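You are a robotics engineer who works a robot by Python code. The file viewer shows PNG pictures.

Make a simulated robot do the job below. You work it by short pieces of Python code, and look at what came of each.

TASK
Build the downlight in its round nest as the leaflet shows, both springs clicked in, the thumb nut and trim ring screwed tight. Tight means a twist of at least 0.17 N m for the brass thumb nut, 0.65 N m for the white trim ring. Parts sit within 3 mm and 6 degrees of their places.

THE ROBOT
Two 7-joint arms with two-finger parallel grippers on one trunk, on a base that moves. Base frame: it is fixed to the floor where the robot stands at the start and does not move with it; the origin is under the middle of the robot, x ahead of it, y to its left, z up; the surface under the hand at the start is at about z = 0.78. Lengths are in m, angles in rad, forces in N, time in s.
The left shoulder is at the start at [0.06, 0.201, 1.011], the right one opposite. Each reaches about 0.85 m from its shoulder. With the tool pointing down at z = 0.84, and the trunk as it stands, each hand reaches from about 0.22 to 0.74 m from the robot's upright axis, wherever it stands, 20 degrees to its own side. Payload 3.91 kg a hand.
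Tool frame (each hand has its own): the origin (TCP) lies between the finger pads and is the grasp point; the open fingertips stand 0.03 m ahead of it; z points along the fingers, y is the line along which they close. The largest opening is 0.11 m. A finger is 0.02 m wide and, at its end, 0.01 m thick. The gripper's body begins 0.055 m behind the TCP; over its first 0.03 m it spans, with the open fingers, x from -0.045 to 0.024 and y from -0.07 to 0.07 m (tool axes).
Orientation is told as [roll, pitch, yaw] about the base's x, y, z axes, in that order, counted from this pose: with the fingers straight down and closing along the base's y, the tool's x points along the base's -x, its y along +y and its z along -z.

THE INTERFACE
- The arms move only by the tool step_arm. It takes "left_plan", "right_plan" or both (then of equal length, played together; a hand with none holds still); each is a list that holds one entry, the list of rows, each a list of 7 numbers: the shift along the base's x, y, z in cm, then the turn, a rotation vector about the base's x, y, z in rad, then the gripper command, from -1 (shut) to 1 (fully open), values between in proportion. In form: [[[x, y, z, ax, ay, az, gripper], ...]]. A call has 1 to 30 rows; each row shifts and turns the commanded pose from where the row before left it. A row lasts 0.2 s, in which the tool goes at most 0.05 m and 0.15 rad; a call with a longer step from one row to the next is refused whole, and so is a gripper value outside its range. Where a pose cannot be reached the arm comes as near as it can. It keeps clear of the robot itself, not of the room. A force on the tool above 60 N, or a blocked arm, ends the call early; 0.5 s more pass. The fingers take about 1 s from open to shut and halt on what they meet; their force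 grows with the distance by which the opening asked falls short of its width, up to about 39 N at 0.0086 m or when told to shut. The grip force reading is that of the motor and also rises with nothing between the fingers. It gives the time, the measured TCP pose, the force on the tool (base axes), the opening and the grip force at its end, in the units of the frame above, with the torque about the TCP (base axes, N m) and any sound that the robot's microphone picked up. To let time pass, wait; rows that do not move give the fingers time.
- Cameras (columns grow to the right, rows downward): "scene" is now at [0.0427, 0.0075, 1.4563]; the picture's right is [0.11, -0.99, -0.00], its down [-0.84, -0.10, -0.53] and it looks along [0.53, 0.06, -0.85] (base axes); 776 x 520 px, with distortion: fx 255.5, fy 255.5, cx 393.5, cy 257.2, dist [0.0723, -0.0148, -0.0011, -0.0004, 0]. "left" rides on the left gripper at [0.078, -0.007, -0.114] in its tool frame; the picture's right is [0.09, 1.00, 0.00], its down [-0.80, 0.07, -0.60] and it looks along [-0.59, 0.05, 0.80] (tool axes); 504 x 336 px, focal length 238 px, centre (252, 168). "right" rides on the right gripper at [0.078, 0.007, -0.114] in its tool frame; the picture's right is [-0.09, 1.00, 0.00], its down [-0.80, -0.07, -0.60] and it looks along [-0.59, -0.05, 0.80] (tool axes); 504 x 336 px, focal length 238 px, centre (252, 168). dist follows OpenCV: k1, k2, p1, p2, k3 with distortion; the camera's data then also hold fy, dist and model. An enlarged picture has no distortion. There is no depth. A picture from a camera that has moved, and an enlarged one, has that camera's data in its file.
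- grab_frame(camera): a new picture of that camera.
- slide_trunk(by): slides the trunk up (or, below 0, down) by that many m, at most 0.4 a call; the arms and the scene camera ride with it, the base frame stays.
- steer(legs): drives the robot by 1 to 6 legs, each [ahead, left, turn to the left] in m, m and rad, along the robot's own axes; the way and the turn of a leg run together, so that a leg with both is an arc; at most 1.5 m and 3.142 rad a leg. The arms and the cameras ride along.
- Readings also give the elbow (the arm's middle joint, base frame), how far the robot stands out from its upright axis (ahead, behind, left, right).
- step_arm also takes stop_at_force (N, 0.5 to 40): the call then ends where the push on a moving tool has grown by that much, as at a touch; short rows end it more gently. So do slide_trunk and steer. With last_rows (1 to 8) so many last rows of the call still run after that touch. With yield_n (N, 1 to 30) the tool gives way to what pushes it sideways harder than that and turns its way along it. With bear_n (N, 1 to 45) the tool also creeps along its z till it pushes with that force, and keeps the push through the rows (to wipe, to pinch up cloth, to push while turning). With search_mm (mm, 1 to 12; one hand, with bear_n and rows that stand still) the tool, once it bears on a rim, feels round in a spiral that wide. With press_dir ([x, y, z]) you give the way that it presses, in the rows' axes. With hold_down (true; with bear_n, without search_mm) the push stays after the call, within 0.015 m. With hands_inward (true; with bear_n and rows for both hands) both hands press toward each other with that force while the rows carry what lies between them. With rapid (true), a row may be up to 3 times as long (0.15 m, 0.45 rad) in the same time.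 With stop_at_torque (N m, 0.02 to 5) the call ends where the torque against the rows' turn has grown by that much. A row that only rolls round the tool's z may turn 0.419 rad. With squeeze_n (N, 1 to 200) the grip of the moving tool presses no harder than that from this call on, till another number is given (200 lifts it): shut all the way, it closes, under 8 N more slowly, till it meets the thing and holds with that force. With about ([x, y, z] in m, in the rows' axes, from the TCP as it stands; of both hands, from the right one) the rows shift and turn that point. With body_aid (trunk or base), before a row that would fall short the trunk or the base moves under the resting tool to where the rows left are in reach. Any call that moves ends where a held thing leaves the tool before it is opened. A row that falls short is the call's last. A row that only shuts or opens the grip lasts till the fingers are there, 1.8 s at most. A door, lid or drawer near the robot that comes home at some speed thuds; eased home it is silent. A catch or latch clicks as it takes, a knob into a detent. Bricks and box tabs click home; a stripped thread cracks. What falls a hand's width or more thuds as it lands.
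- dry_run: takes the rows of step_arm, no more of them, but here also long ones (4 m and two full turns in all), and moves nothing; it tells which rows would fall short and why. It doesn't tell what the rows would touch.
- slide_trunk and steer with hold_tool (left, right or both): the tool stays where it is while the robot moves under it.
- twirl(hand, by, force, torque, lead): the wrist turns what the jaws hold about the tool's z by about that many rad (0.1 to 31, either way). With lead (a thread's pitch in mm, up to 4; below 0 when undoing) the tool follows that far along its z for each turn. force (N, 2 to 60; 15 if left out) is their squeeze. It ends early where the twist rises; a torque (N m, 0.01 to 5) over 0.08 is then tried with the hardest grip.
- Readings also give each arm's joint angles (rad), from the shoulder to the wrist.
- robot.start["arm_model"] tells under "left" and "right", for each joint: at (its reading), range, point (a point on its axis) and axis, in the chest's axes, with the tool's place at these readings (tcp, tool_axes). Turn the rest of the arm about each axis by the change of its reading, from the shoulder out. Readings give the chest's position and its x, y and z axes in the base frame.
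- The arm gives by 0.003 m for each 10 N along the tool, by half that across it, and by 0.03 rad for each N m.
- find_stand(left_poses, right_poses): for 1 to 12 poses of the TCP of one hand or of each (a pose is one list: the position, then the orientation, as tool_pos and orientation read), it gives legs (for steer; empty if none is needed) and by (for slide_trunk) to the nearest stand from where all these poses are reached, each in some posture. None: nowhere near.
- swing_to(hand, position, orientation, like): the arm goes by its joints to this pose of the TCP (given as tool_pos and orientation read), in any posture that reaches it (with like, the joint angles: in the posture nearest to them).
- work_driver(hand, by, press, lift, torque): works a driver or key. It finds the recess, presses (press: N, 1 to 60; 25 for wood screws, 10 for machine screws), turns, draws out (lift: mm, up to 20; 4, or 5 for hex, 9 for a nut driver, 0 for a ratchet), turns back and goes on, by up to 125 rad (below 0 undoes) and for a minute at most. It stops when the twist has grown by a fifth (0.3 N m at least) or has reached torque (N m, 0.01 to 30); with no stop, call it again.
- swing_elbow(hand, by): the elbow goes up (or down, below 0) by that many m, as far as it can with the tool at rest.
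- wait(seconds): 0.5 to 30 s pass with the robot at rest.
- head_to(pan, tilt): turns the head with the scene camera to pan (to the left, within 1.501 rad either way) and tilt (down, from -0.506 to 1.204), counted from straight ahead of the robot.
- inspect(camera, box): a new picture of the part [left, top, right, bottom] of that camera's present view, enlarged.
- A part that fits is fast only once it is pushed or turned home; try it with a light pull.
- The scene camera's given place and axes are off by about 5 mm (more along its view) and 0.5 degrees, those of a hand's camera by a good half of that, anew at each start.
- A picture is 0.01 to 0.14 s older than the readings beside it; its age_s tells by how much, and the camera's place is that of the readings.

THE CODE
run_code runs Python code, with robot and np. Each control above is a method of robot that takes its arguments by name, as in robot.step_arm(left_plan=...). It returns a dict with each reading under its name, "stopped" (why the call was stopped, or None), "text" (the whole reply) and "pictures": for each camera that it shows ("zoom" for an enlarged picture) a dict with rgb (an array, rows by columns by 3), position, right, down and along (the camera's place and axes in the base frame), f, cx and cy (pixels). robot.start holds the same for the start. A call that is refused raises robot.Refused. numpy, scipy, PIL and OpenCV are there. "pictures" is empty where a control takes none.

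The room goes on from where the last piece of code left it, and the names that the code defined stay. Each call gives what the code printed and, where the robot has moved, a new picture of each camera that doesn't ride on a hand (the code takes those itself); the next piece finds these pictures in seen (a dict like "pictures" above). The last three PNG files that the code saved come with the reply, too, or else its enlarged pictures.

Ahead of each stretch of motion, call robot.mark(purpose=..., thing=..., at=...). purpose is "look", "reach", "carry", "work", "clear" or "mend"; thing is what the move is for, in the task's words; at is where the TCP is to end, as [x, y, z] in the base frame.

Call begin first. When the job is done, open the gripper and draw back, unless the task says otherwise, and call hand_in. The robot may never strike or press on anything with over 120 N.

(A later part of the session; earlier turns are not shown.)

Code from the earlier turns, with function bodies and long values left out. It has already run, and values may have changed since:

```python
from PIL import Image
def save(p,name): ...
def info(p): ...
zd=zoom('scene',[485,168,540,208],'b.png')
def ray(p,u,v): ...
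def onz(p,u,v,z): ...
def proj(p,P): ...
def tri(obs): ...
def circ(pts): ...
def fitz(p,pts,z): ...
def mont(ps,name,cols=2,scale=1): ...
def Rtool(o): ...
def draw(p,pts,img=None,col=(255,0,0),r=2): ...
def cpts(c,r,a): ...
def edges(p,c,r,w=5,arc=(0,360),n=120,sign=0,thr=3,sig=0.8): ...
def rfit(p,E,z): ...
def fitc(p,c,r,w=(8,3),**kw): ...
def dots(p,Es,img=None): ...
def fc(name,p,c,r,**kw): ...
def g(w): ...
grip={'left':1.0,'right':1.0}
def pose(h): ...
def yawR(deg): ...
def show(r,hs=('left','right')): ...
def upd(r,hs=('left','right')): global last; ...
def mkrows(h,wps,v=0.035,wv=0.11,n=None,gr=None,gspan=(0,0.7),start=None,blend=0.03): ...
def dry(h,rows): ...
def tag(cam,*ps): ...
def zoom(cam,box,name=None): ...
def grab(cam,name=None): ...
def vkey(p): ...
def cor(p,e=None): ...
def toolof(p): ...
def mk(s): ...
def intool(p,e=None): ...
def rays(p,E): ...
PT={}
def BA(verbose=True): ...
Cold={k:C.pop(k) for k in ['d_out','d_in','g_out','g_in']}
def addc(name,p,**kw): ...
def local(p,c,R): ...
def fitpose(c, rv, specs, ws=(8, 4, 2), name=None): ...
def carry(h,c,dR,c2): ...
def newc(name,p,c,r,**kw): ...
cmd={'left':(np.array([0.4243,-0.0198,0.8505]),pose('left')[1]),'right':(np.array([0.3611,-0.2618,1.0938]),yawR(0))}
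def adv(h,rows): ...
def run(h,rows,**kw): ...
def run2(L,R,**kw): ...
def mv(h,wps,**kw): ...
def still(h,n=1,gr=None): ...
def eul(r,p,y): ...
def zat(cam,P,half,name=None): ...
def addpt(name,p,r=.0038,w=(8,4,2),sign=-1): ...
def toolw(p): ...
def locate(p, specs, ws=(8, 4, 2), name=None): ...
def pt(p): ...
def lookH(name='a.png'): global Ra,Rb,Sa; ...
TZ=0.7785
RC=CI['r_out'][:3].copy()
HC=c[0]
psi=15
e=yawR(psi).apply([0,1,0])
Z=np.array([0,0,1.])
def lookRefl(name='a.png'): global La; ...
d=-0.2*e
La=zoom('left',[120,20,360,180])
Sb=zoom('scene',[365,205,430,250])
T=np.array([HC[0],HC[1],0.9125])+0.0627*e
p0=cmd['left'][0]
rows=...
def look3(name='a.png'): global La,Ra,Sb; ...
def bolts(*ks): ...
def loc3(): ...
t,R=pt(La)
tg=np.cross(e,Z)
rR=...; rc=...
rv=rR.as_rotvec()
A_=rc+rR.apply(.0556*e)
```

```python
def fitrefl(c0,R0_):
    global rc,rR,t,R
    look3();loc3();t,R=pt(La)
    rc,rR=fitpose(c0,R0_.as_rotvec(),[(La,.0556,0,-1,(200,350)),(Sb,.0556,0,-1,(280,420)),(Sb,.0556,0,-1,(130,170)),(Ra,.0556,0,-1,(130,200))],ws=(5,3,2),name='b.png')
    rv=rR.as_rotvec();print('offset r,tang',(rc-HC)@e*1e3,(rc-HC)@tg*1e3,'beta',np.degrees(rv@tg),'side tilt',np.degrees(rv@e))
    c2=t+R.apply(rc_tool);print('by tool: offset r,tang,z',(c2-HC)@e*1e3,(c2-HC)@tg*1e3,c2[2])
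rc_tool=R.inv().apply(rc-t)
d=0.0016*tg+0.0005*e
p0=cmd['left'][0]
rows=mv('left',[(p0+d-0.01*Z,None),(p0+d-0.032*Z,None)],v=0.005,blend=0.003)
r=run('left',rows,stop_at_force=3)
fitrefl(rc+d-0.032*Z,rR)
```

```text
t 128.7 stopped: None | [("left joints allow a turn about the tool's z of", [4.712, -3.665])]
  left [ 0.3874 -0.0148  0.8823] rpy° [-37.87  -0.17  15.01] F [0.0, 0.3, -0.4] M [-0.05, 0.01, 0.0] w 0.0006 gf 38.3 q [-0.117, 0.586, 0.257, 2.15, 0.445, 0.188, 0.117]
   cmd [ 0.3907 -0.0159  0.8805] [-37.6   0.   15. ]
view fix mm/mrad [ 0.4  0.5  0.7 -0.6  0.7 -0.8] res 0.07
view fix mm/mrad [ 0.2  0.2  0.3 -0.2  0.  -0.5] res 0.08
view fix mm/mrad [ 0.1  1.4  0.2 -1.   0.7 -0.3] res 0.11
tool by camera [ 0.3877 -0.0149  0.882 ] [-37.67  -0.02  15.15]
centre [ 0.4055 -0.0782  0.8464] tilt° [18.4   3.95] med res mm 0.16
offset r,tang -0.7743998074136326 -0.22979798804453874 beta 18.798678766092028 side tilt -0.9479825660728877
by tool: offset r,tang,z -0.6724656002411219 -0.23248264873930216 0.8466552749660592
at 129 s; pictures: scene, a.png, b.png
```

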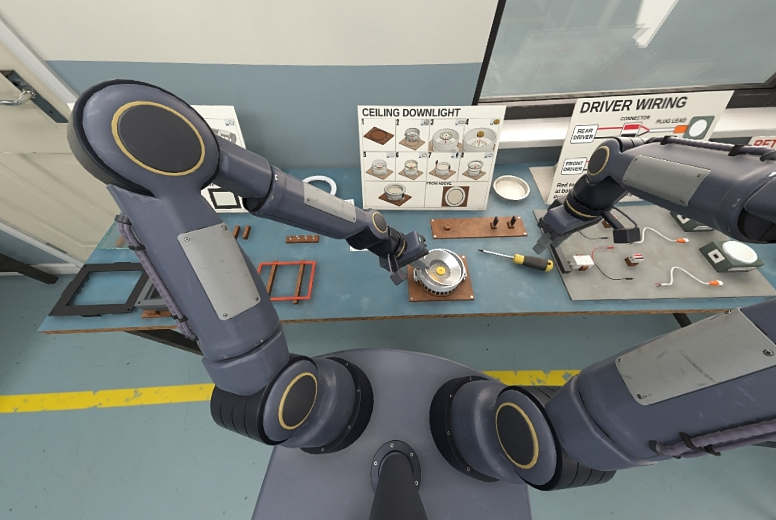

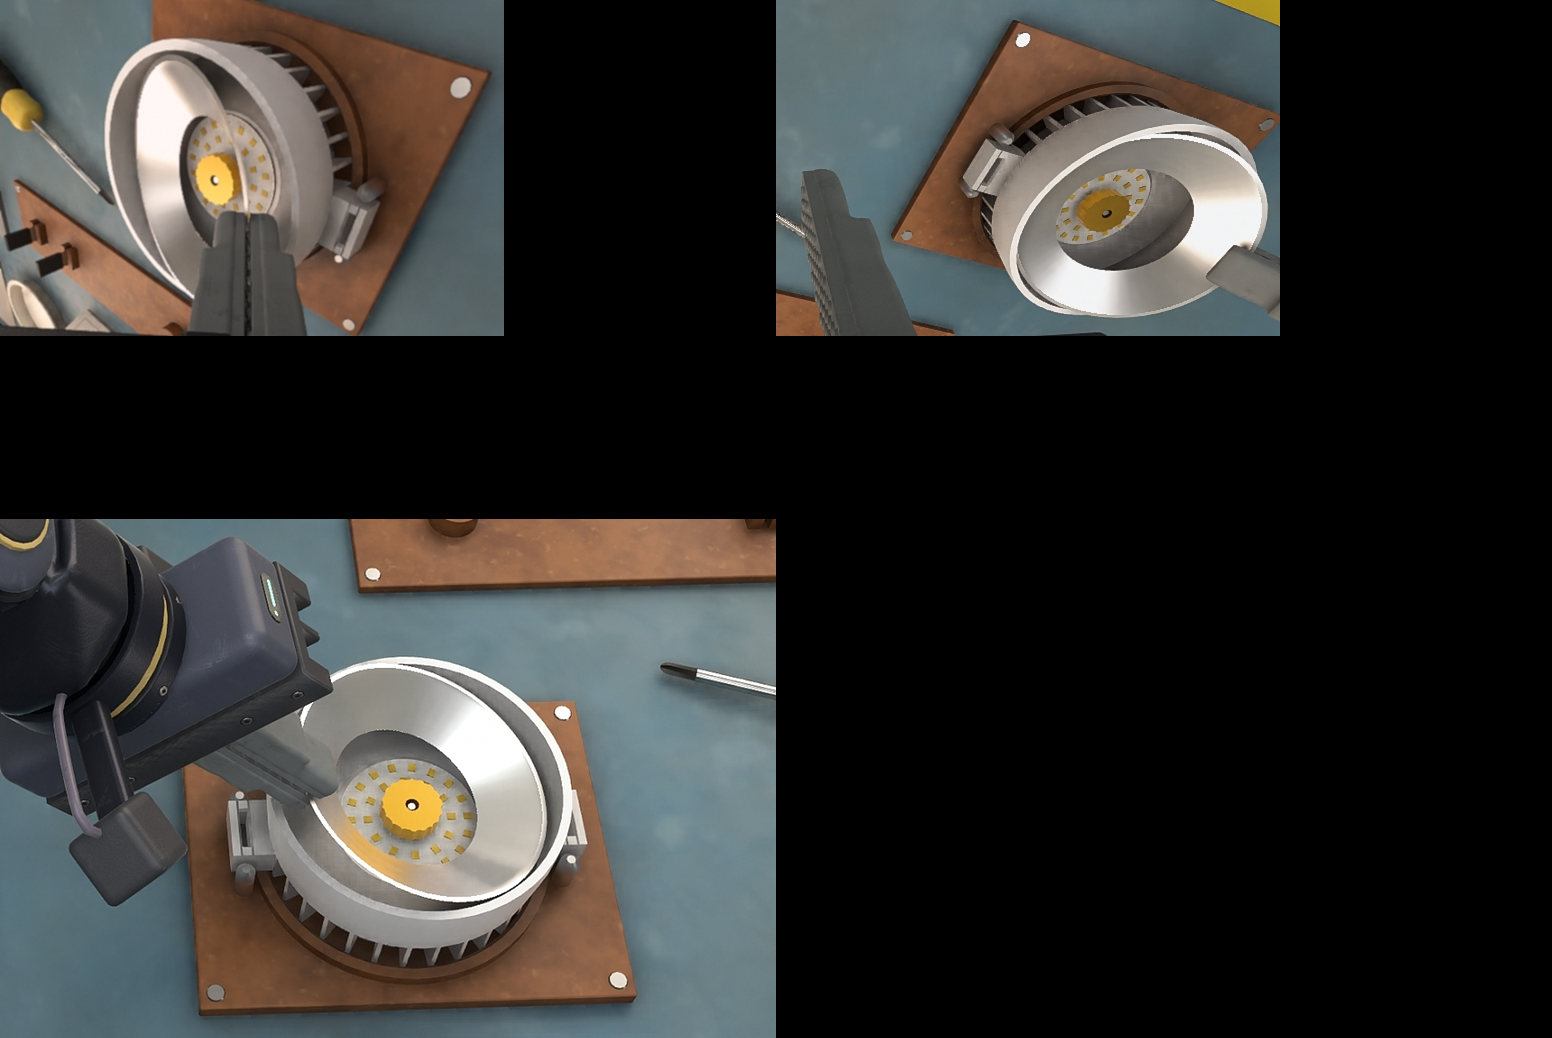

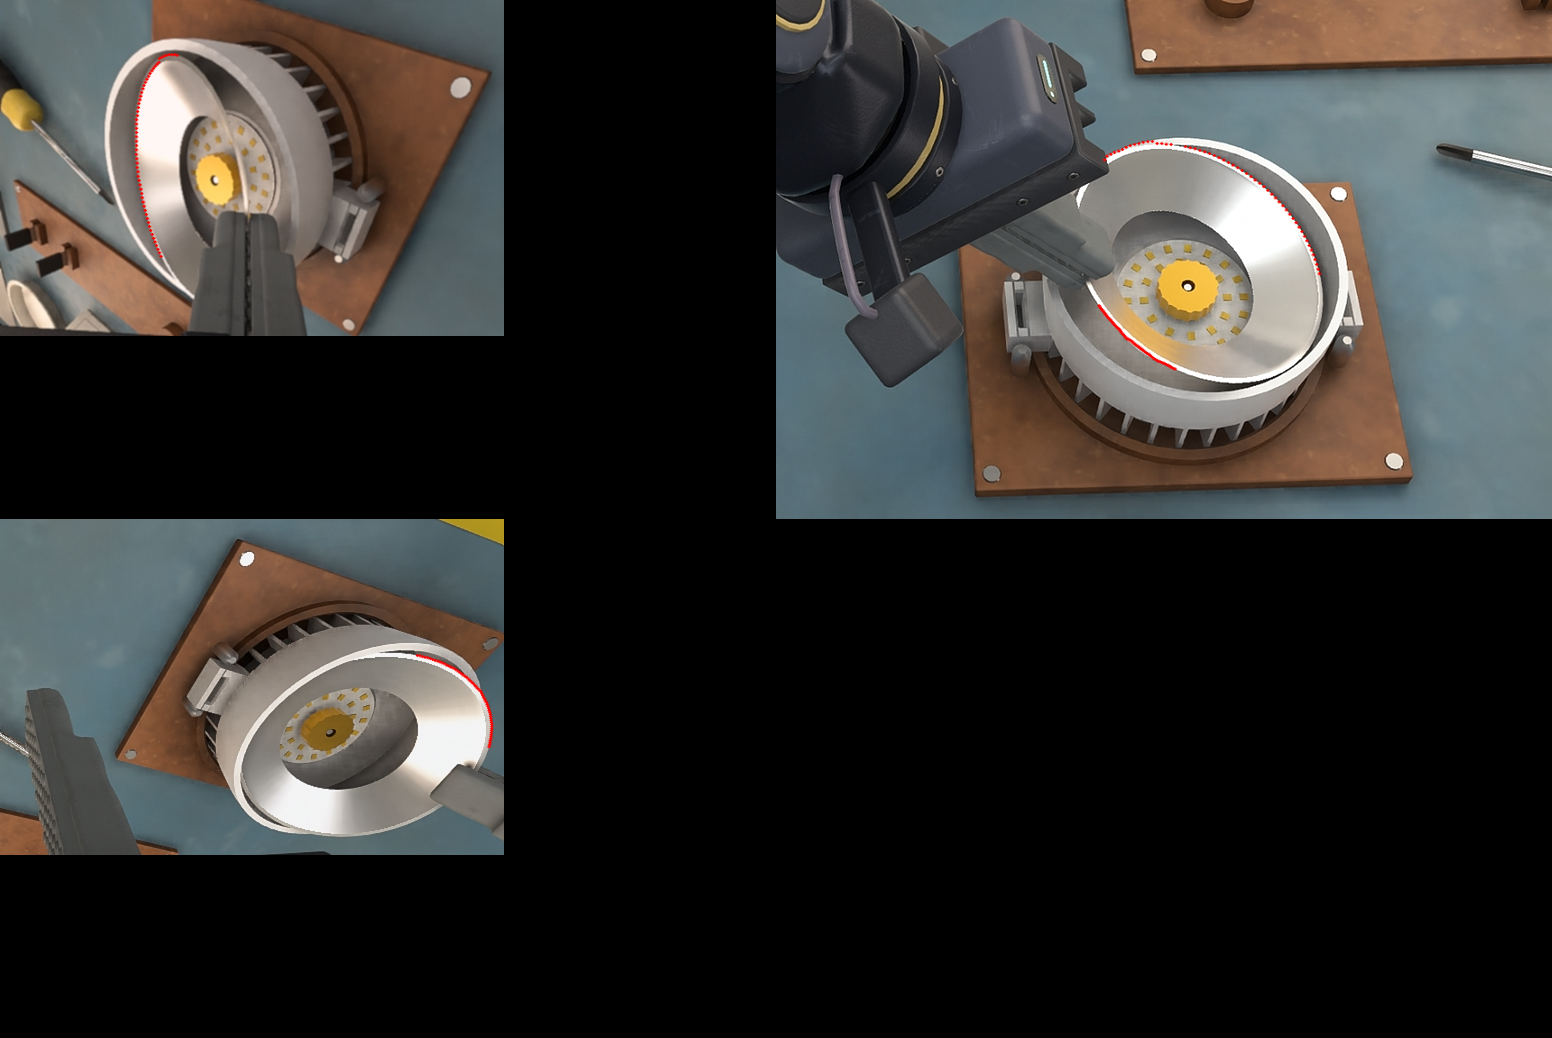

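```python
d1=(-0.0021*e+0.0002*tg-0.0066*Z)/3*100
rows=[[*d1,0,0,0,-1]]*3+[[0,0,-0.12,0,0,0,-1]]*4
r=run('left',rows,stop_at_force=2.5)
fitrefl(rc-0.002*e-0.011*Z,rR)
```

```text
t 130.9 stopped: stopped in row 7 (left hand): the force on the tool changed by as much as was asked; the commanded pose now lies on the row's line, as far along as the tool got | [("left joints allow a turn about the tool's z of", [4.712, -3.665]), ('stopped in row 7 (left hand)', "the force on the tool changed by as much as was asked; the commanded pose now lies on the row's line, as far along as the tool got")]
  left [ 0.3891 -0.0177  0.8712] rpy° [-37.76  -0.17  14.95] F [-1.3, 1.3, -0.7] M [0.04, 0.05, -0.06] w 0.0006 gf 39.0 q [-0.099, 0.625, 0.271, 2.145, 0.443, 0.159, 0.103]
   cmd [ 0.3891 -0.0177  0.8712] [-37.76  -0.17  14.95]
view fix mm/mrad [ 0.7 -0.3 -1.6 -0.3  0.6 -0.4] res 0.06
view fix mm/mrad [ 0.2  0.2  0.4 -0.1  0.1 -0.4] res 0.1
view fix mm/mrad [ 0.1  1.4  0.1 -0.7  0.7 -0.1] res 0.12
tool by camera [ 0.389  -0.0176  0.8713] [-37.63  -0.04  15.04]
centre [ 0.4065 -0.0808  0.8354] tilt° [18.17  4.72] med res mm 0.12
offset r,tang -3.545004273177528 0.096033965396133 beta 18.769246519307732 side tilt -0.14018526942918338
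by tool: offset r,tang,z -3.5937692069192257 0.17737689626132472 0.8359227504664682
at 131 s; pictures: scene, a.png, b.png
```

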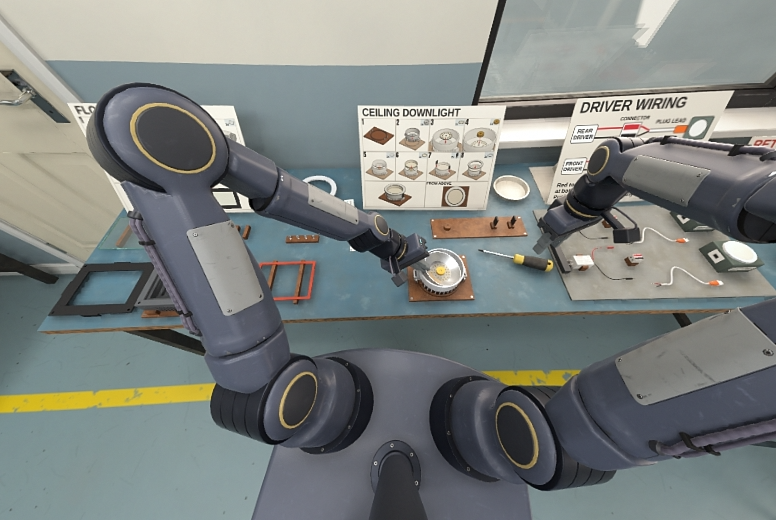

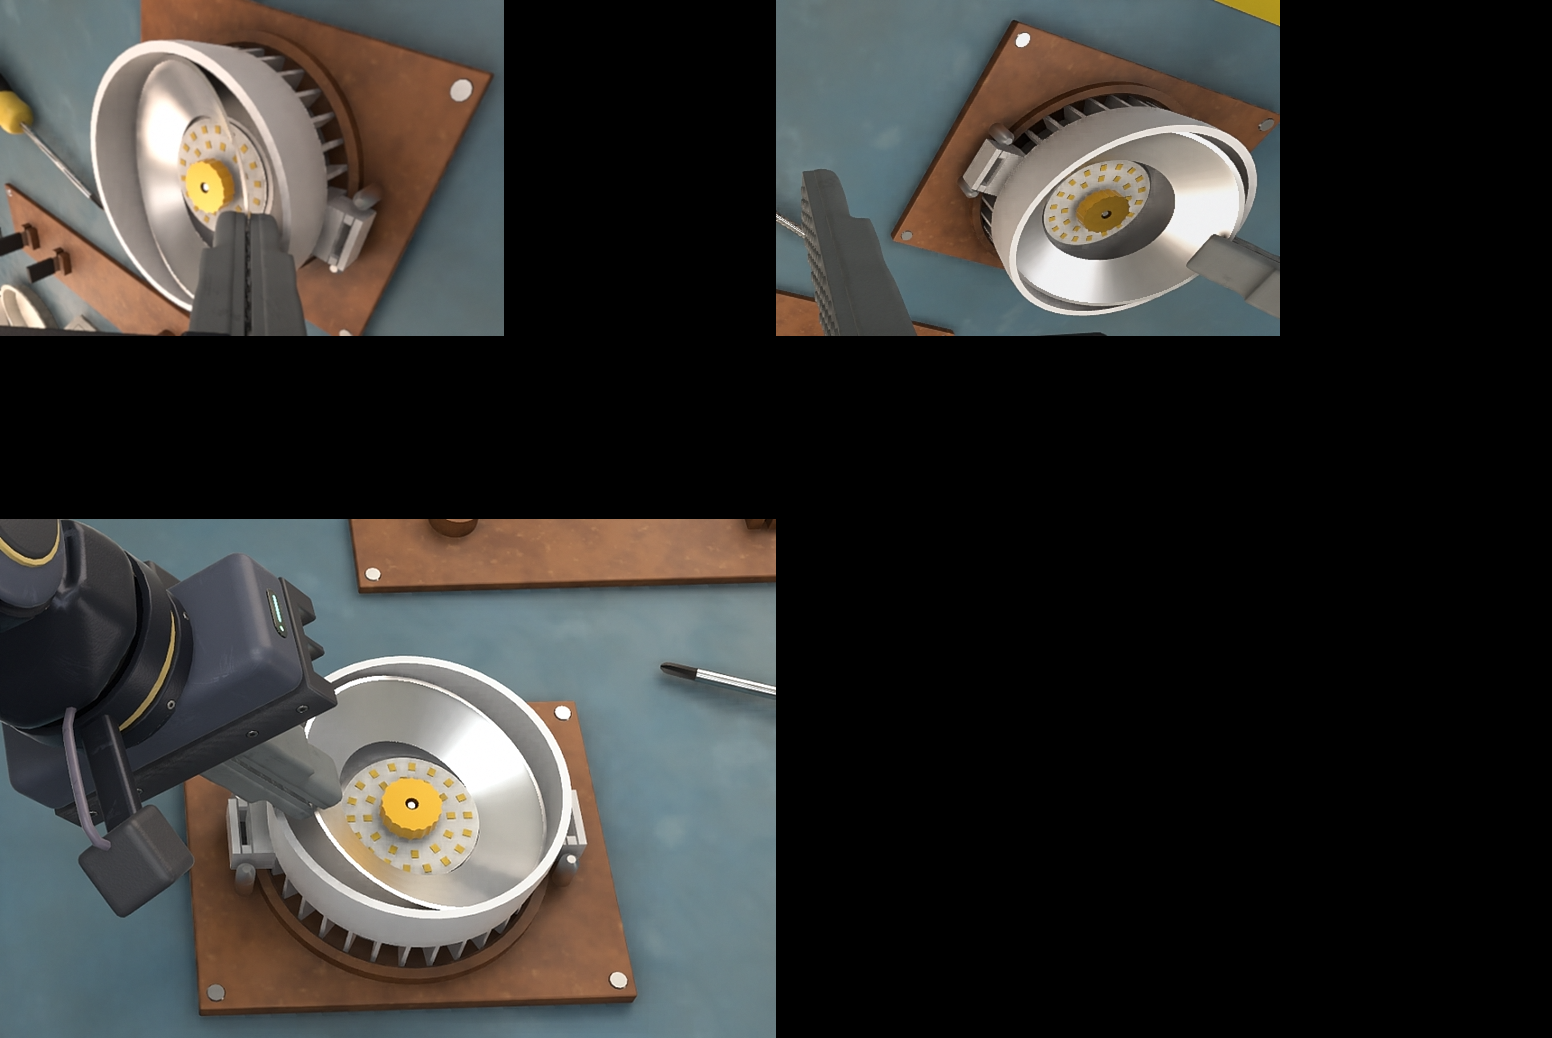

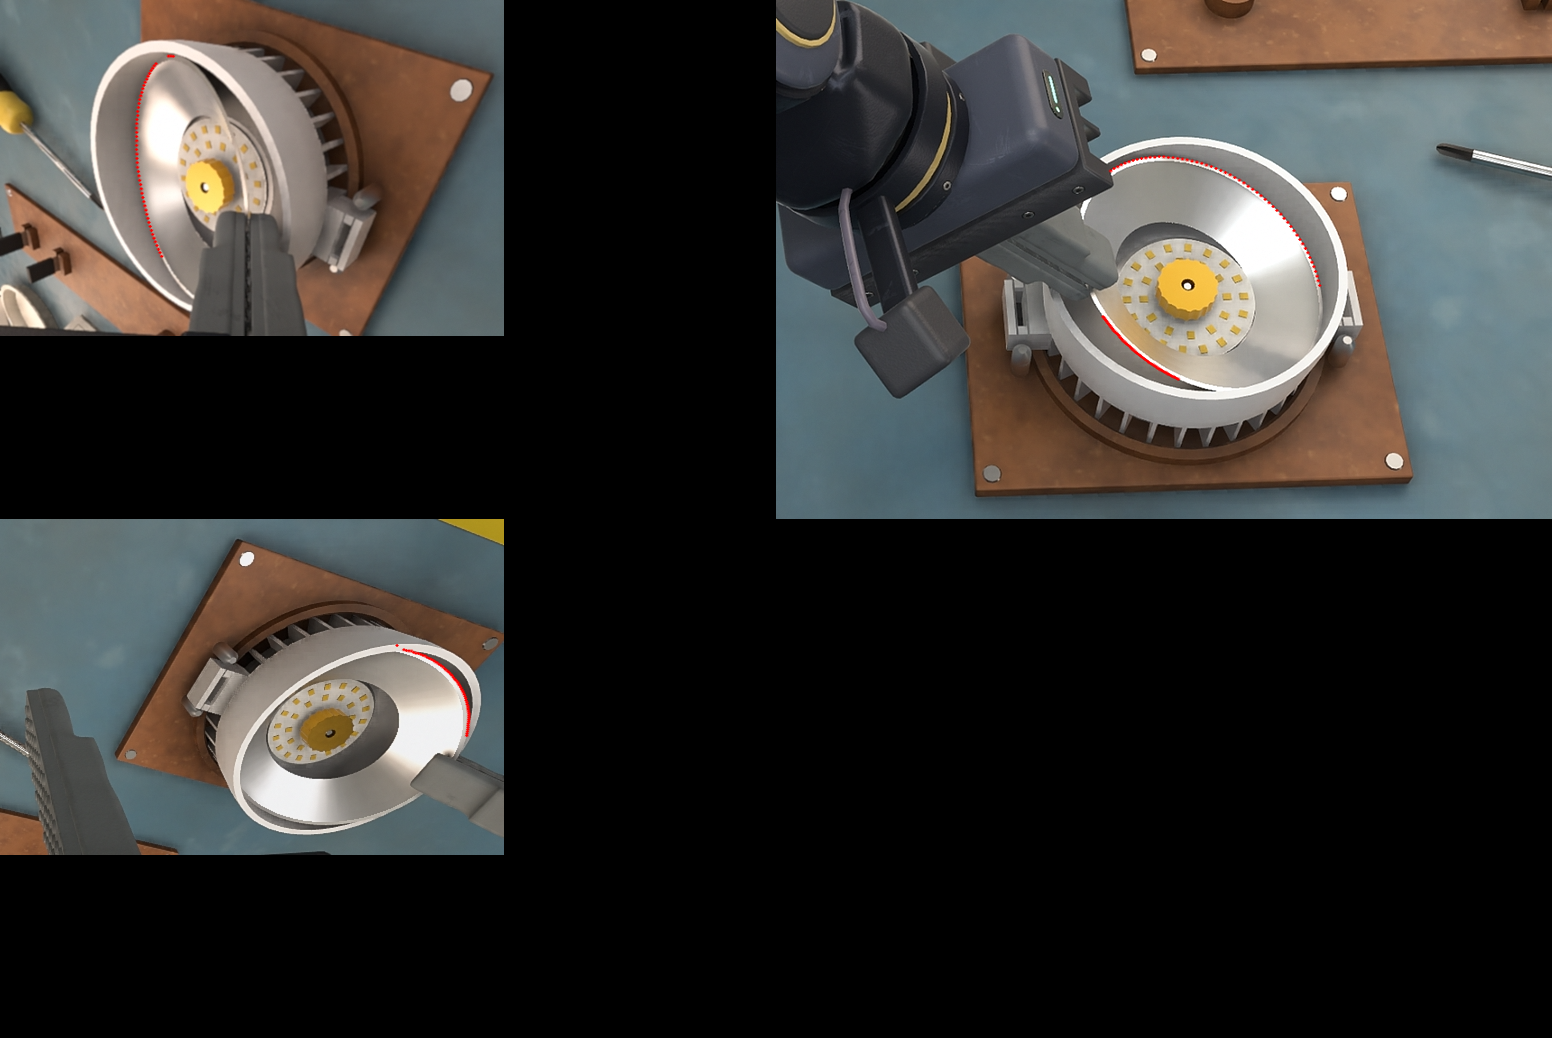

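```python
robot.mark(purpose='clear',thing='reflector',at=list(map(float,t+0.03*(0.62*e+0.78*Z))))
r=run('left',still('left',1,g(0.0052)))
ub=0.62*e+0.785*Z
rows=[[*(ub*s),0,0,0,g(0.0052)] for s in (0.2,0.3,0.3,0.4,0.6,0.7,0.5)]
r=run('left',rows)
look3();loc3()
```

```text
t 132.1 stopped: None | [('left_mean force', [-0.61, 0.45, 0.17]), ('right_mean force', [-0.11, -0.13, 0.15]), ("left joints allow a turn about the tool's z of", [4.712, -3.665])]
  left [ 0.3894 -0.0185  0.8716] rpy° [-37.76  -0.06  14.95] F [-0.3, -0.9, 0.2] M [0.0, -0.01, 0.0] w 0.0048 gf 0.1 q [-0.101, 0.627, 0.269, 2.143, 0.443, 0.162, 0.103]
   cmd [ 0.3891 -0.0177  0.8712] [-37.76  -0.17  14.95]
t 134.0 stopped: None | [("left joints allow a turn about the tool's z of", [4.712, -3.491])]
  left [0.3852 0.0006 0.8954] rpy° [-37.76  -0.17  14.95] F [1.3, 0.7, -0.4] M [0.0, 0.01, 0.01] w 0.0048 gf 0.0 q [-0.091, 0.517, 0.251, 2.168, 0.435, 0.25, 0.115]
   cmd [0.3843 0.0003 0.8947] [-37.76  -0.17  14.95]
view fix mm/mrad [ 0.3  0.3  0.2 -0.6  0.9 -1. ] res 0.09
view fix mm/mrad [ 0.2  0.2  0.4 -0.1  0.1 -0.5] res 0.08
view fix mm/mrad [ 0.1  1.4  0.1 -0.8  0.6 -0. ] res 0.14
at 134 s; pictures: scene, a.png
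```

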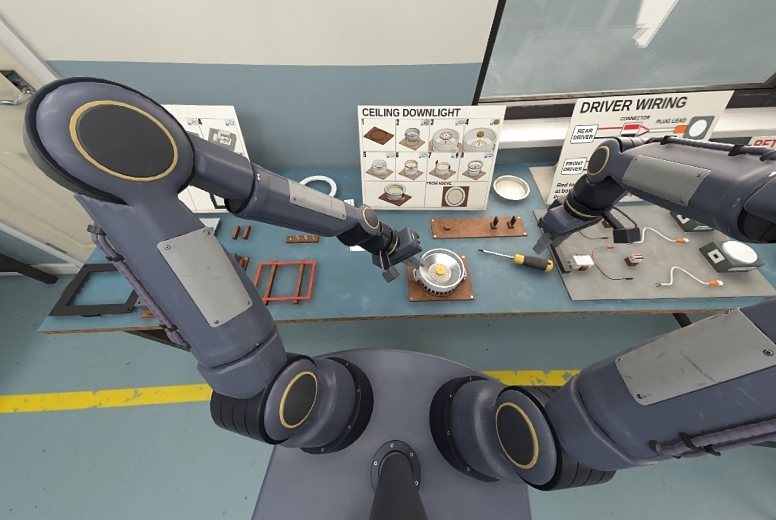

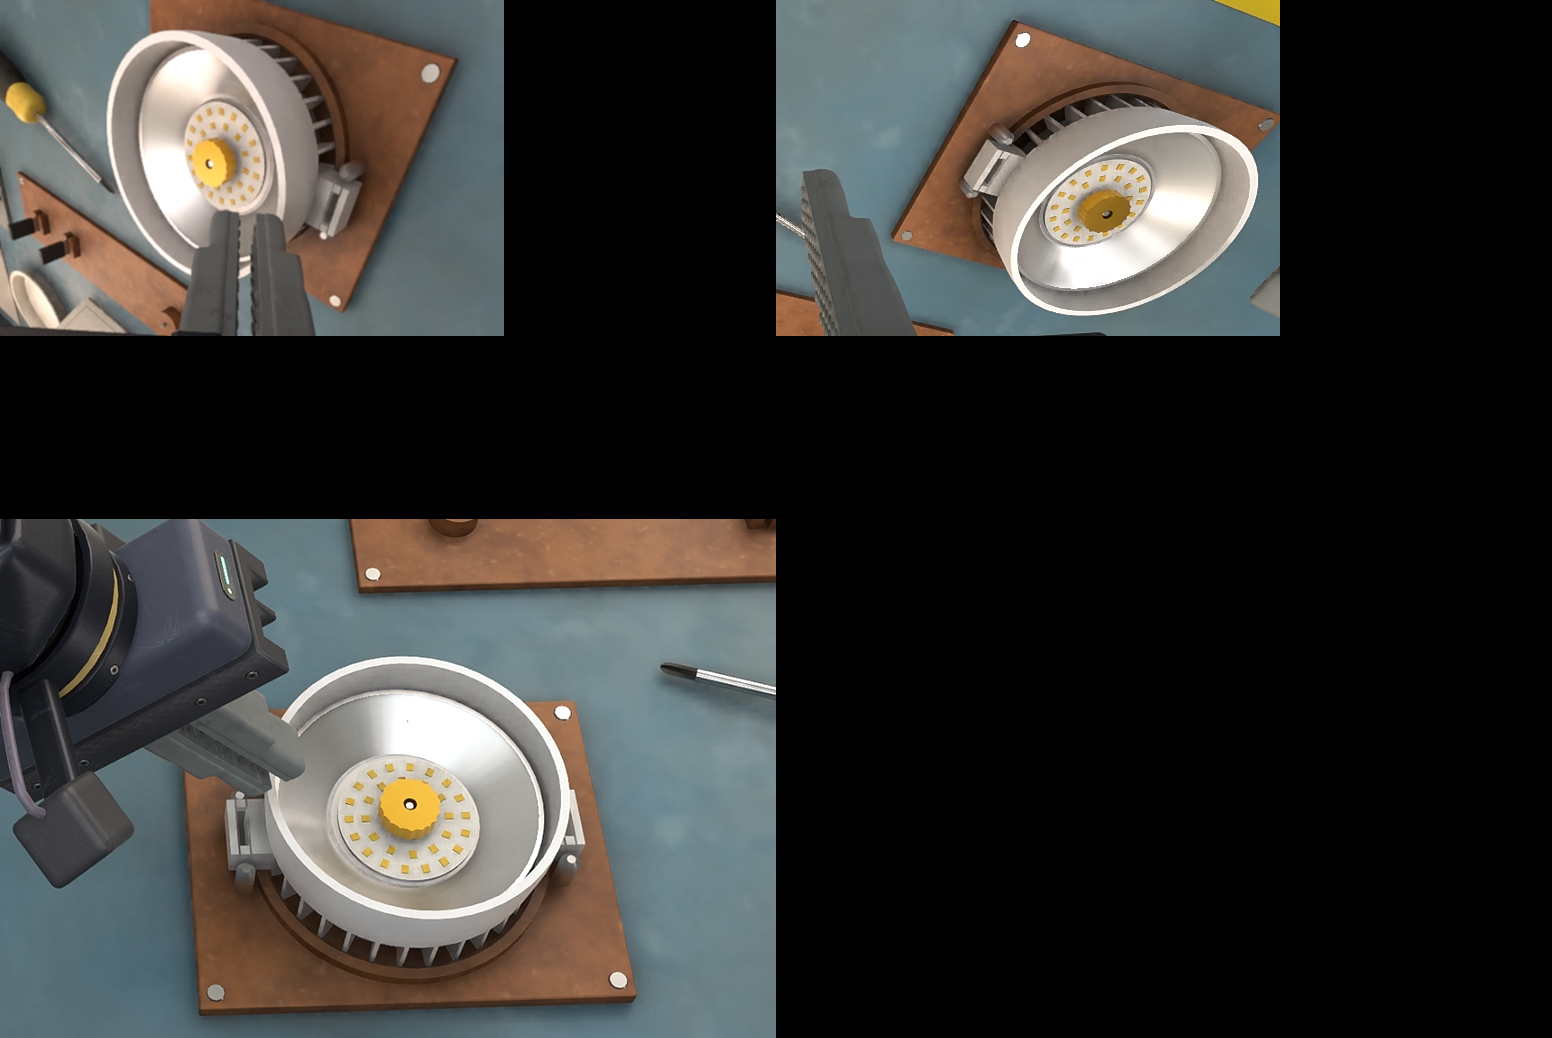

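```python
hc,hR=fitpose(HC,[0,0],[(La,.061,0,-1,(230,350)),(Sb,.061,0,-1,(120,420)),(Ra,.061,0,-1,(-20,150))],ws=(5,3,2))
rc,rR=fitpose(np.r_[hc[:2],0.8251],[0,0],[(La,.0556,0,-1,(240,340)),(Sb,.0556,0,-1,(260,420)),(Ra,.0556,0,-1,(10,140))],ws=(4,3,2),name='a.png')
print(rc-hc);HC=hc.copy()
for k in Cold:
    p,E=Cold[k][0]
    for z in ((.795,.797) if k[0]=='d' else (.788,.792,.796)): print(k,rfit(cor(p),E,z)[:2])
print('dish bottom',fitz(cor(zd),[(160,298),(200,358),(300,418),(395,436),(480,420)],TZ))
for yaw in (-60,-30,0,30,60,90):
    for sgn in (1,-1):
        p=np.array([0.793,-0.321,0.812])+sgn*yawR(yaw).apply([0,.058,0])
        if p[0]>0.80: continue
        print(yaw,p);dry('right',mv('right',[(p+[0,0,.08],yawR(yaw)),(p,None)]))
```

```text
centre [ 0.4052 -0.0764  0.8428] tilt° [-0.39 -0.06] med res mm 0.14
centre [ 0.4044 -0.0751  0.8243] tilt° [-1.61 -1.44] med res mm 0.09
[-0.0008  0.0014 -0.0185]
d_out (array([ 0.7905, -0.3196,  0.795 ]), np.float64(0.060601626966475634))
d_out (array([ 0.7883, -0.3185,  0.797 ]), np.float64(0.06041654723090096))
d_in (array([ 0.7906, -0.3196,  0.795 ]), np.float64(0.05499931782946631))
d_in (array([ 0.7883, -0.3185,  0.797 ]), np.float64(0.054831335720521346))
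g_out (array([0.706 , 0.3726, 0.788 ]), np.float64(0.07313491557464283))
g_out (array([0.7021, 0.3704, 0.792 ]), np.float64(0.0726928909364748))
g_out (array([0.6981, 0.3682, 0.796 ]), np.float64(0.07225086638523869))
g_in (array([0.707 , 0.3731, 0.788 ]), np.float64(0.05559711652114763))
g_in (array([0.703, 0.371, 0.792]), np.float64(0.05526108723378454))
g_in (array([0.699 , 0.3688, 0.796 ]), np.float64(0.05492505813241645))
dish bottom (array([ 0.7906, -0.3196]), np.float64(0.05399626264010259), np.float64(0.0001710427951817554))
-60 [ 0.7428 -0.35    0.812 ]
right hand would fall short: row 14, 15, 16 (row 14: joint 4 at its end (1 is at the shoulder); short by 0.019 m and 0.087 rad; no clear posture reaches the last pose from here; it does with the base 0.1 m ahead and 0.0 to the left; it does with the tool turned by [-0.14, -0.506, 0.0] rad about the base axes; with body_aid the robot looks for a place from which the rows are in reach)
-30 [ 0.764  -0.3712  0.812 ]
right hand would fall short: row 10, 11, 12 (row 10: joint 4 at its end (1 is at the shoulder); short by 0.031 m and 0.087 rad; no clear posture reaches the last pose from here; it does with the base 0.2 m ahead and 0.0 to the left; with body_aid the robot looks for a place from which the rows are in reach)
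0 [ 0.793 -0.263  0.812]
right hand would fall short: row 10, 11, 12 (row 10: joint 4 at its end (1 is at the shoulder); short by 0.036 m and 0.052 rad; no clear posture reaches the last pose from here; it does with the base 0.2 m ahead and 0.0 to the left; with body_aid the robot looks for a place from which the rows are in reach)
0 [ 0.793 -0.379  0.812]
right hand would fall short: row 10, 11, 12, 13 (row 10: joint 4 at its end (1 is at the shoulder); short by 0.03 m and 0.035 rad; no clear posture reaches the last pose from here; it does with the base 0.2 m ahead and 0.0 to the left; with body_aid the robot looks for a place from which the rows are in reach)
30 [ 0.764  -0.2708  0.812 ]
right hand would fall short: row 10, 11, 12 (row 10: joint 4 at its end (1 is at the shoulder); short by 0.016 m and 0.0 rad; no clear posture reaches the last pose from here; it does with the base 0.2 m ahead and 0.0 to the left; with body_aid the robot looks for a place from which the rows are in reach)
60 [ 0.7428 -0.292   0.812 ]
right hand would fall short: row 10, 11 (row 10: joint 4 at its end (1 is at the shoulder); short by 0.024 m and 0.035 rad; no clear posture reaches the last pose from here; it does with the base 0.1 m ahead and 0.0 to the left; it does with the tool turned by [-0.262, -0.454, 0.0] rad about the base axes; with body_aid the robot looks for a place from which the rows are in reach)
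90 [ 0.735 -0.321  0.812]
right hand would fall short: row 10, 11 (row 10: joint 4 at its end (1 is at the shoulder); short by 0.02 m and 0.07 rad; no clear posture reaches the last pose from here; it does with the base 0.1 m ahead and 0.0 to the left; it does with the tool turned by [0.0, -0.524, 0.0] rad about the base axes; with body_aid the robot looks for a place from which the rows are in reach)
at 134 s; pictures: scene, a.png
```

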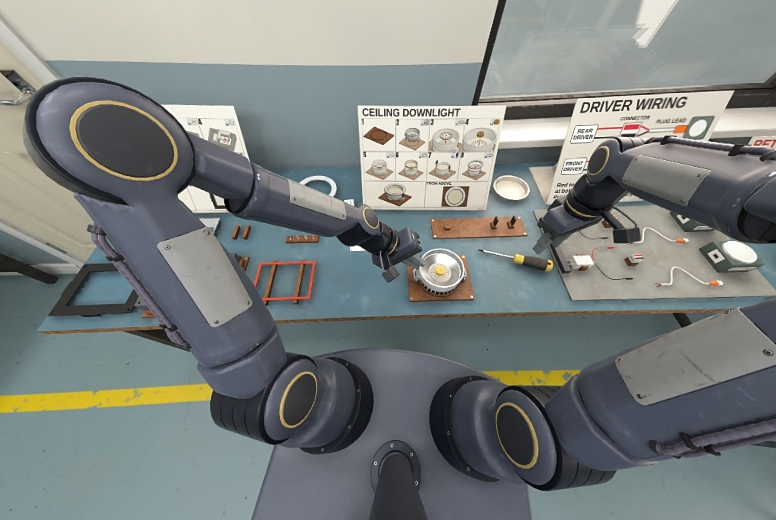

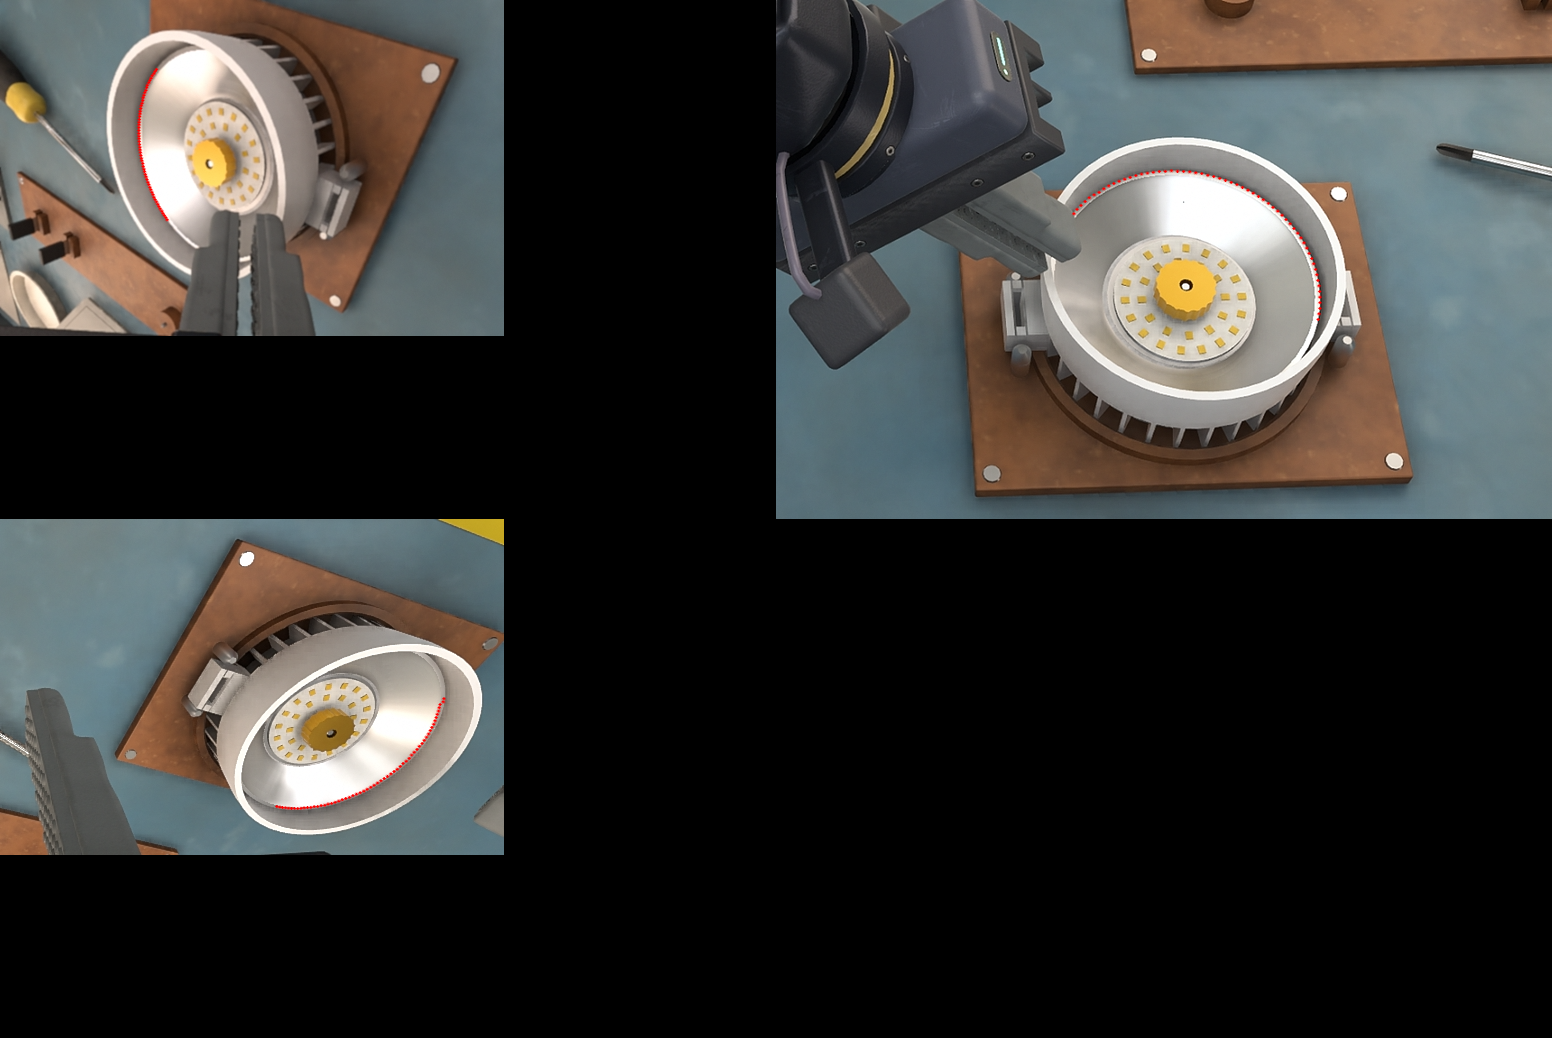

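```python
print('refl level fit',fitc(cor(Sb),np.r_[HC[:2],0.8251],.0556,sign=-1,w=(3,2),arc=(260,420))[:2],fitc(cor(Ra),np.r_[HC[:2],0.8251],.0556,sign=-1,w=(3,2),arc=(10,140))[:2])
S=cor(grab('scene'))
print('table edge',[onz(S,u,v,TZ) for u,v in [(290,320),(400,314),(560,311)]],'chest front',[onz(S,400,349,z) for z in(.8,.9,1.0)])
print('leaflet2 foot',onz(S,549,212,TZ))
robot.mark(purpose='clear',thing='reflector',at=[0.37,0.15,0.94])
r=run('left',mv('left',[([0.37,0.15,0.94],eul(-25,0,-10))],v=0.028,gr=g(0.036),gspan=(0.2,0.8)))
```

```text
refl level fit (array([ 0.4051, -0.0756,  0.8251]), np.float64(0.05531620102044736)) (array([ 0.4053, -0.0752,  0.8251]), np.float64(0.05322231831408533))
table edge [array([0.2329, 0.3103, 0.7785]), array([0.2824, 0.0226, 0.7785]), array([ 0.3451, -0.3988,  0.7785])] chest front [array([0.188 , 0.0129, 0.8   ]), array([0.1662, 0.0126, 0.9   ]), array([0.1444, 0.0122, 1.    ])]
leaflet2 foot [ 0.7002 -0.4372  0.7785]
t 136.4 stopped: None | [("left joints allow a turn about the tool's z of", [4.014, -4.189])]
  left [0.3691 0.1507 0.9395] rpy° [-25.1    0.11 -10.03] F [-0.8, -1.2, -0.4] M [0.02, -0.01, 0.01] w 0.0369 gf 0.1 q [0.061, 0.264, 0.094, 2.028, 0.073, 0.925, -0.178]
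   cmd [0.37 0.15 0.94] [-25.   0. -10.]
at 136 s; pictures: scene
```

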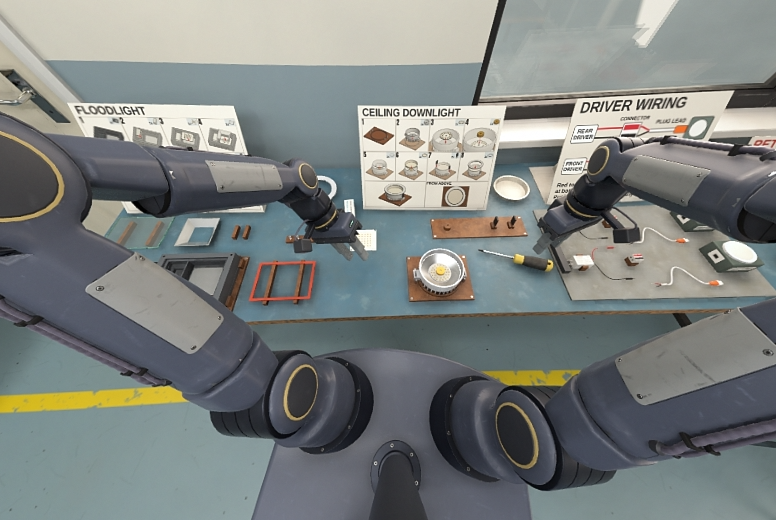

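```python
Sh=zoom('scene',[400,243,480,305],'b.png');Sl=zoom('scene',[408,262,438,286]);Sr=zoom('scene',[450,260,480,284])
robot.mark(purpose='reach',thing='diffuser dish',at=[0.7335,-0.3095,0.812])
r=robot.steer(legs=[[0.06,0,0]]);upd(r);print(r['robot x, y, heading'],r['chest position'],r['stands out'])
for h in cmd: cmd[h]=(cmd[h][0]+[r['robot x, y, heading'][0]+.0009,r['robot x, y, heading'][1]+.0012,0],cmd[h][1])
S20=zoom('scene',[385,195,545,305]);print(info(S20))
im=locate(S20,bolts('nNL','nNR','nFL','nFR','tNL','tFL','tNR','tFR'),ws=(8,6,4,2));Image.fromarray(im).save('a.png')
```

```text
t 137.9 stopped: None | []
  left [0.4293 0.151  0.9386] rpy° [-25.1    0.11 -10.03] F [0.1, 0.2, -0.3] M [-0.01, 0.06, 0.02] w 0.0369 gf 0.1 q [0.061, 0.264, 0.094, 2.026, 0.073, 0.925, -0.178]
  right [ 0.4898 -0.3005  0.9703] rpy° [ 0.06  0.06 30.25] F [-0.5, -0.8, 0.0] M [0.0, 0.02, 0.01] w 0.0373 gf 0.0 q [-0.159, 0.278, -0.312, 1.758, -0.295, 1.087, -0.532]
[0.0617, -0.0008, 0.0] [0.0617, 0.0, 1.0104] [0.478, 0.287, 0.385, 0.361]
{'position': array([0.1028, 0.008 , 1.4559]), 'right': array([ 0.1144, -0.9934, -0.0003]), 'down': array([-0.8416, -0.0968, -0.5314]), 'along': array([ 0.5279,  0.061 , -0.8471]), 'f': 1211.6, 'cx': 56.7, 'cy': 293.2, 'age_s': 0.043, 'rgb': (519, 776, 3), 'cam': 'scene'}
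view fix mm/mrad [ 0.   0.7  0.3  0.5  0.3 -0.2] res 0.14
at 138 s; pictures: scene, b.png, a.png
```

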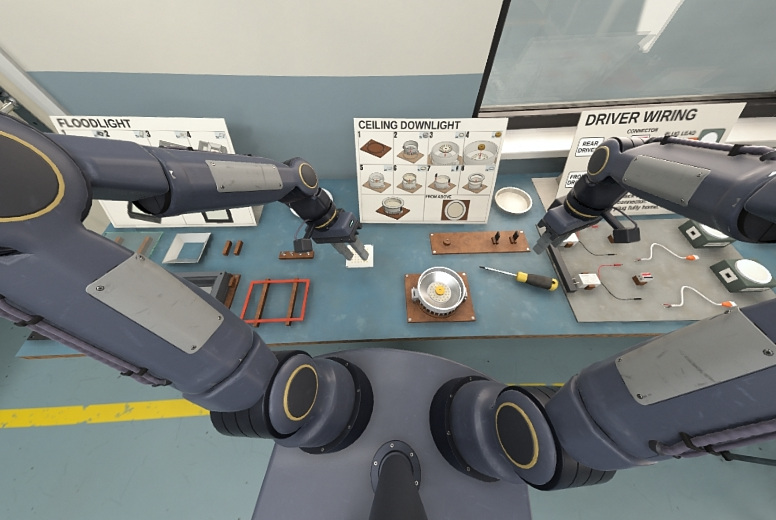

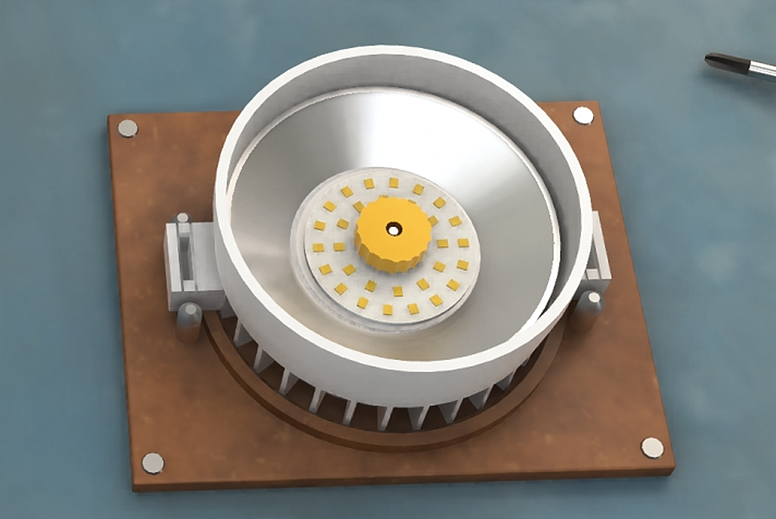

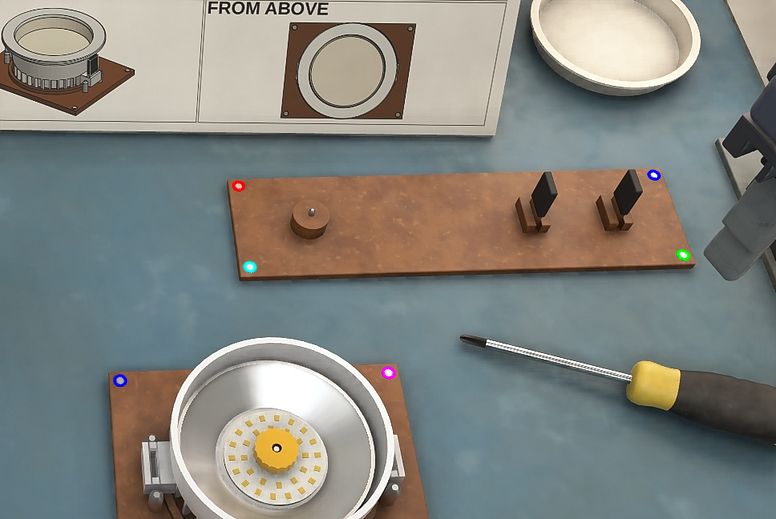

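```python
Sd=zoom('scene',[486,180,542,220])
DC,DR,E1,_=fitc(cor(Sd),[0.7905,-0.3196,0.795],.0606,sign=-1,w=(4,2));print(DC,DR)
c,ri,E2,_=fitc(cor(Sd),DC,.055,sign=1,w=(4,2));print(c,ri)
for z in (.780,.781,.782):
    print(z,fitz(cor(zd),[(178,215),(215,183),(300,165),(400,179),(480,218),(535,280),(545,330)],z))
Image.fromarray(dots(Sd,[E1,E2])).save('b.png')
yd=80;ed=yawR(yd).apply([0,1,0]);RD=eul(-6,0,yd)
tipD=DC+0.0572*ed+[0,0,-0.007];GD=tipD+RD.apply([0,0,.03]);print(GD)
cmd['right']=(np.array([0.4902,-0.3003,0.9702]),cmd['right'][1]);cmd['left']=(np.array([0.4298,0.1505,0.9393]),cmd['left'][1])
rows=mv('right',[(GD+[-0.01,0,0.125],RD),(GD+[0,0,0.03],RD)],v=0.028,gr=g(0.028),blend=0.025)
dry('right',rows+[[0,0,-3,0,0,0,0]])
```

```text
[ 0.7901 -0.3196  0.795 ] 0.06060844280147577
[ 0.7901 -0.3196  0.795 ] 0.05500408388195082
0.78 (array([ 0.7887, -0.3188]), np.float64(0.05261870809729089), np.float64(0.0003707633598463698))
0.781 (array([ 0.7876, -0.3184]), np.float64(0.052540153712037976), np.float64(0.00037020984781895364))
0.782 (array([ 0.7865, -0.3179]), np.float64(0.0524615993268042), np.float64(0.0003696563357914186))
[ 0.7307 -0.3091  0.8178]
every row is in reach
at 138 s; pictures: scene, b.png
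```

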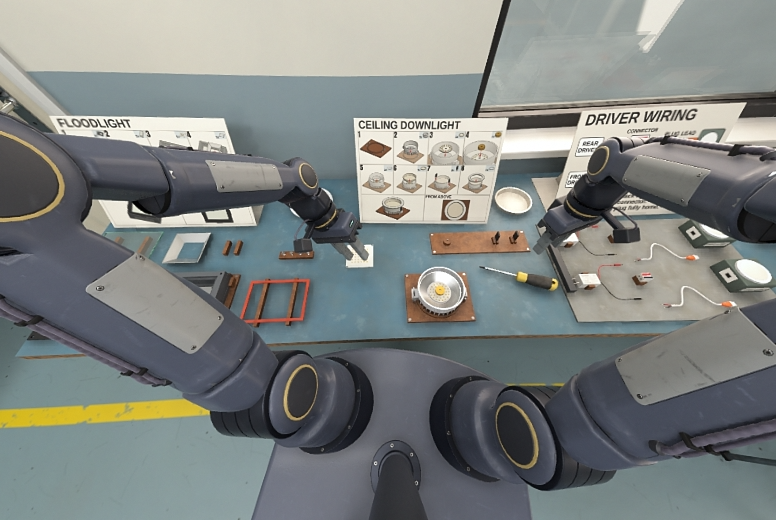

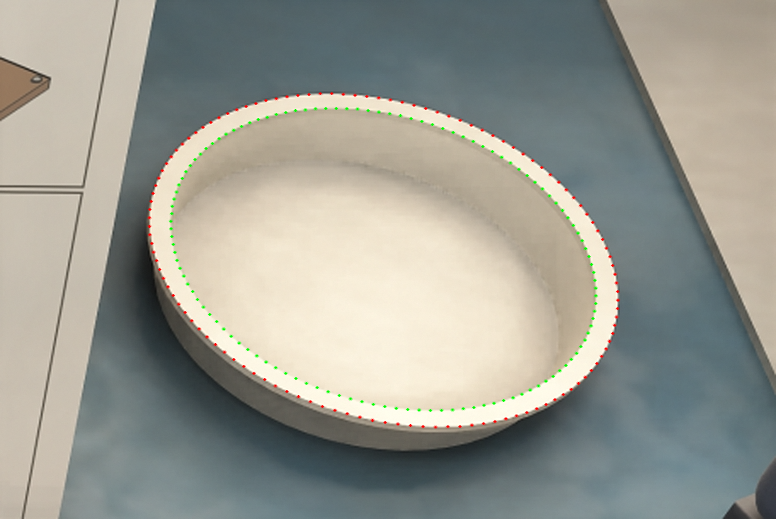

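```python
RD=eul(-7.5,0,yd);GD=tipD+RD.apply([0,0,.03])
rows=mv('right',[(GD+[-0.015,0,0.125],RD),(GD+[-0.002,0,0.028],RD)],v=0.028,gr=g(0.028),blend=0.025)
r=run('right',rows)
R21=grab('right');Ra=zoom('right',[50,30,320,210]);R21b=zoom('right',[300,20,504,200])
mont([R21,Ra,R21b],'a.png')
```

```text
t 141.1 stopped: None | [("right joints allow a turn about the tool's z of", [4.887, -1.745])]
  right [ 0.7265 -0.3095  0.8449] rpy° [-7.51 -0.23 80.1 ] F [0.1, 1.0, 0.3] M [0.0, 0.03, 0.0] w 0.0275 gf 0.0 q [0.112, 1.026, -0.079, 0.881, -0.316, 1.065, -1.438]
   cmd [ 0.7279 -0.309   0.8457] [-7.5 -0.  80. ]
at 141 s; pictures: scene, a.png
```

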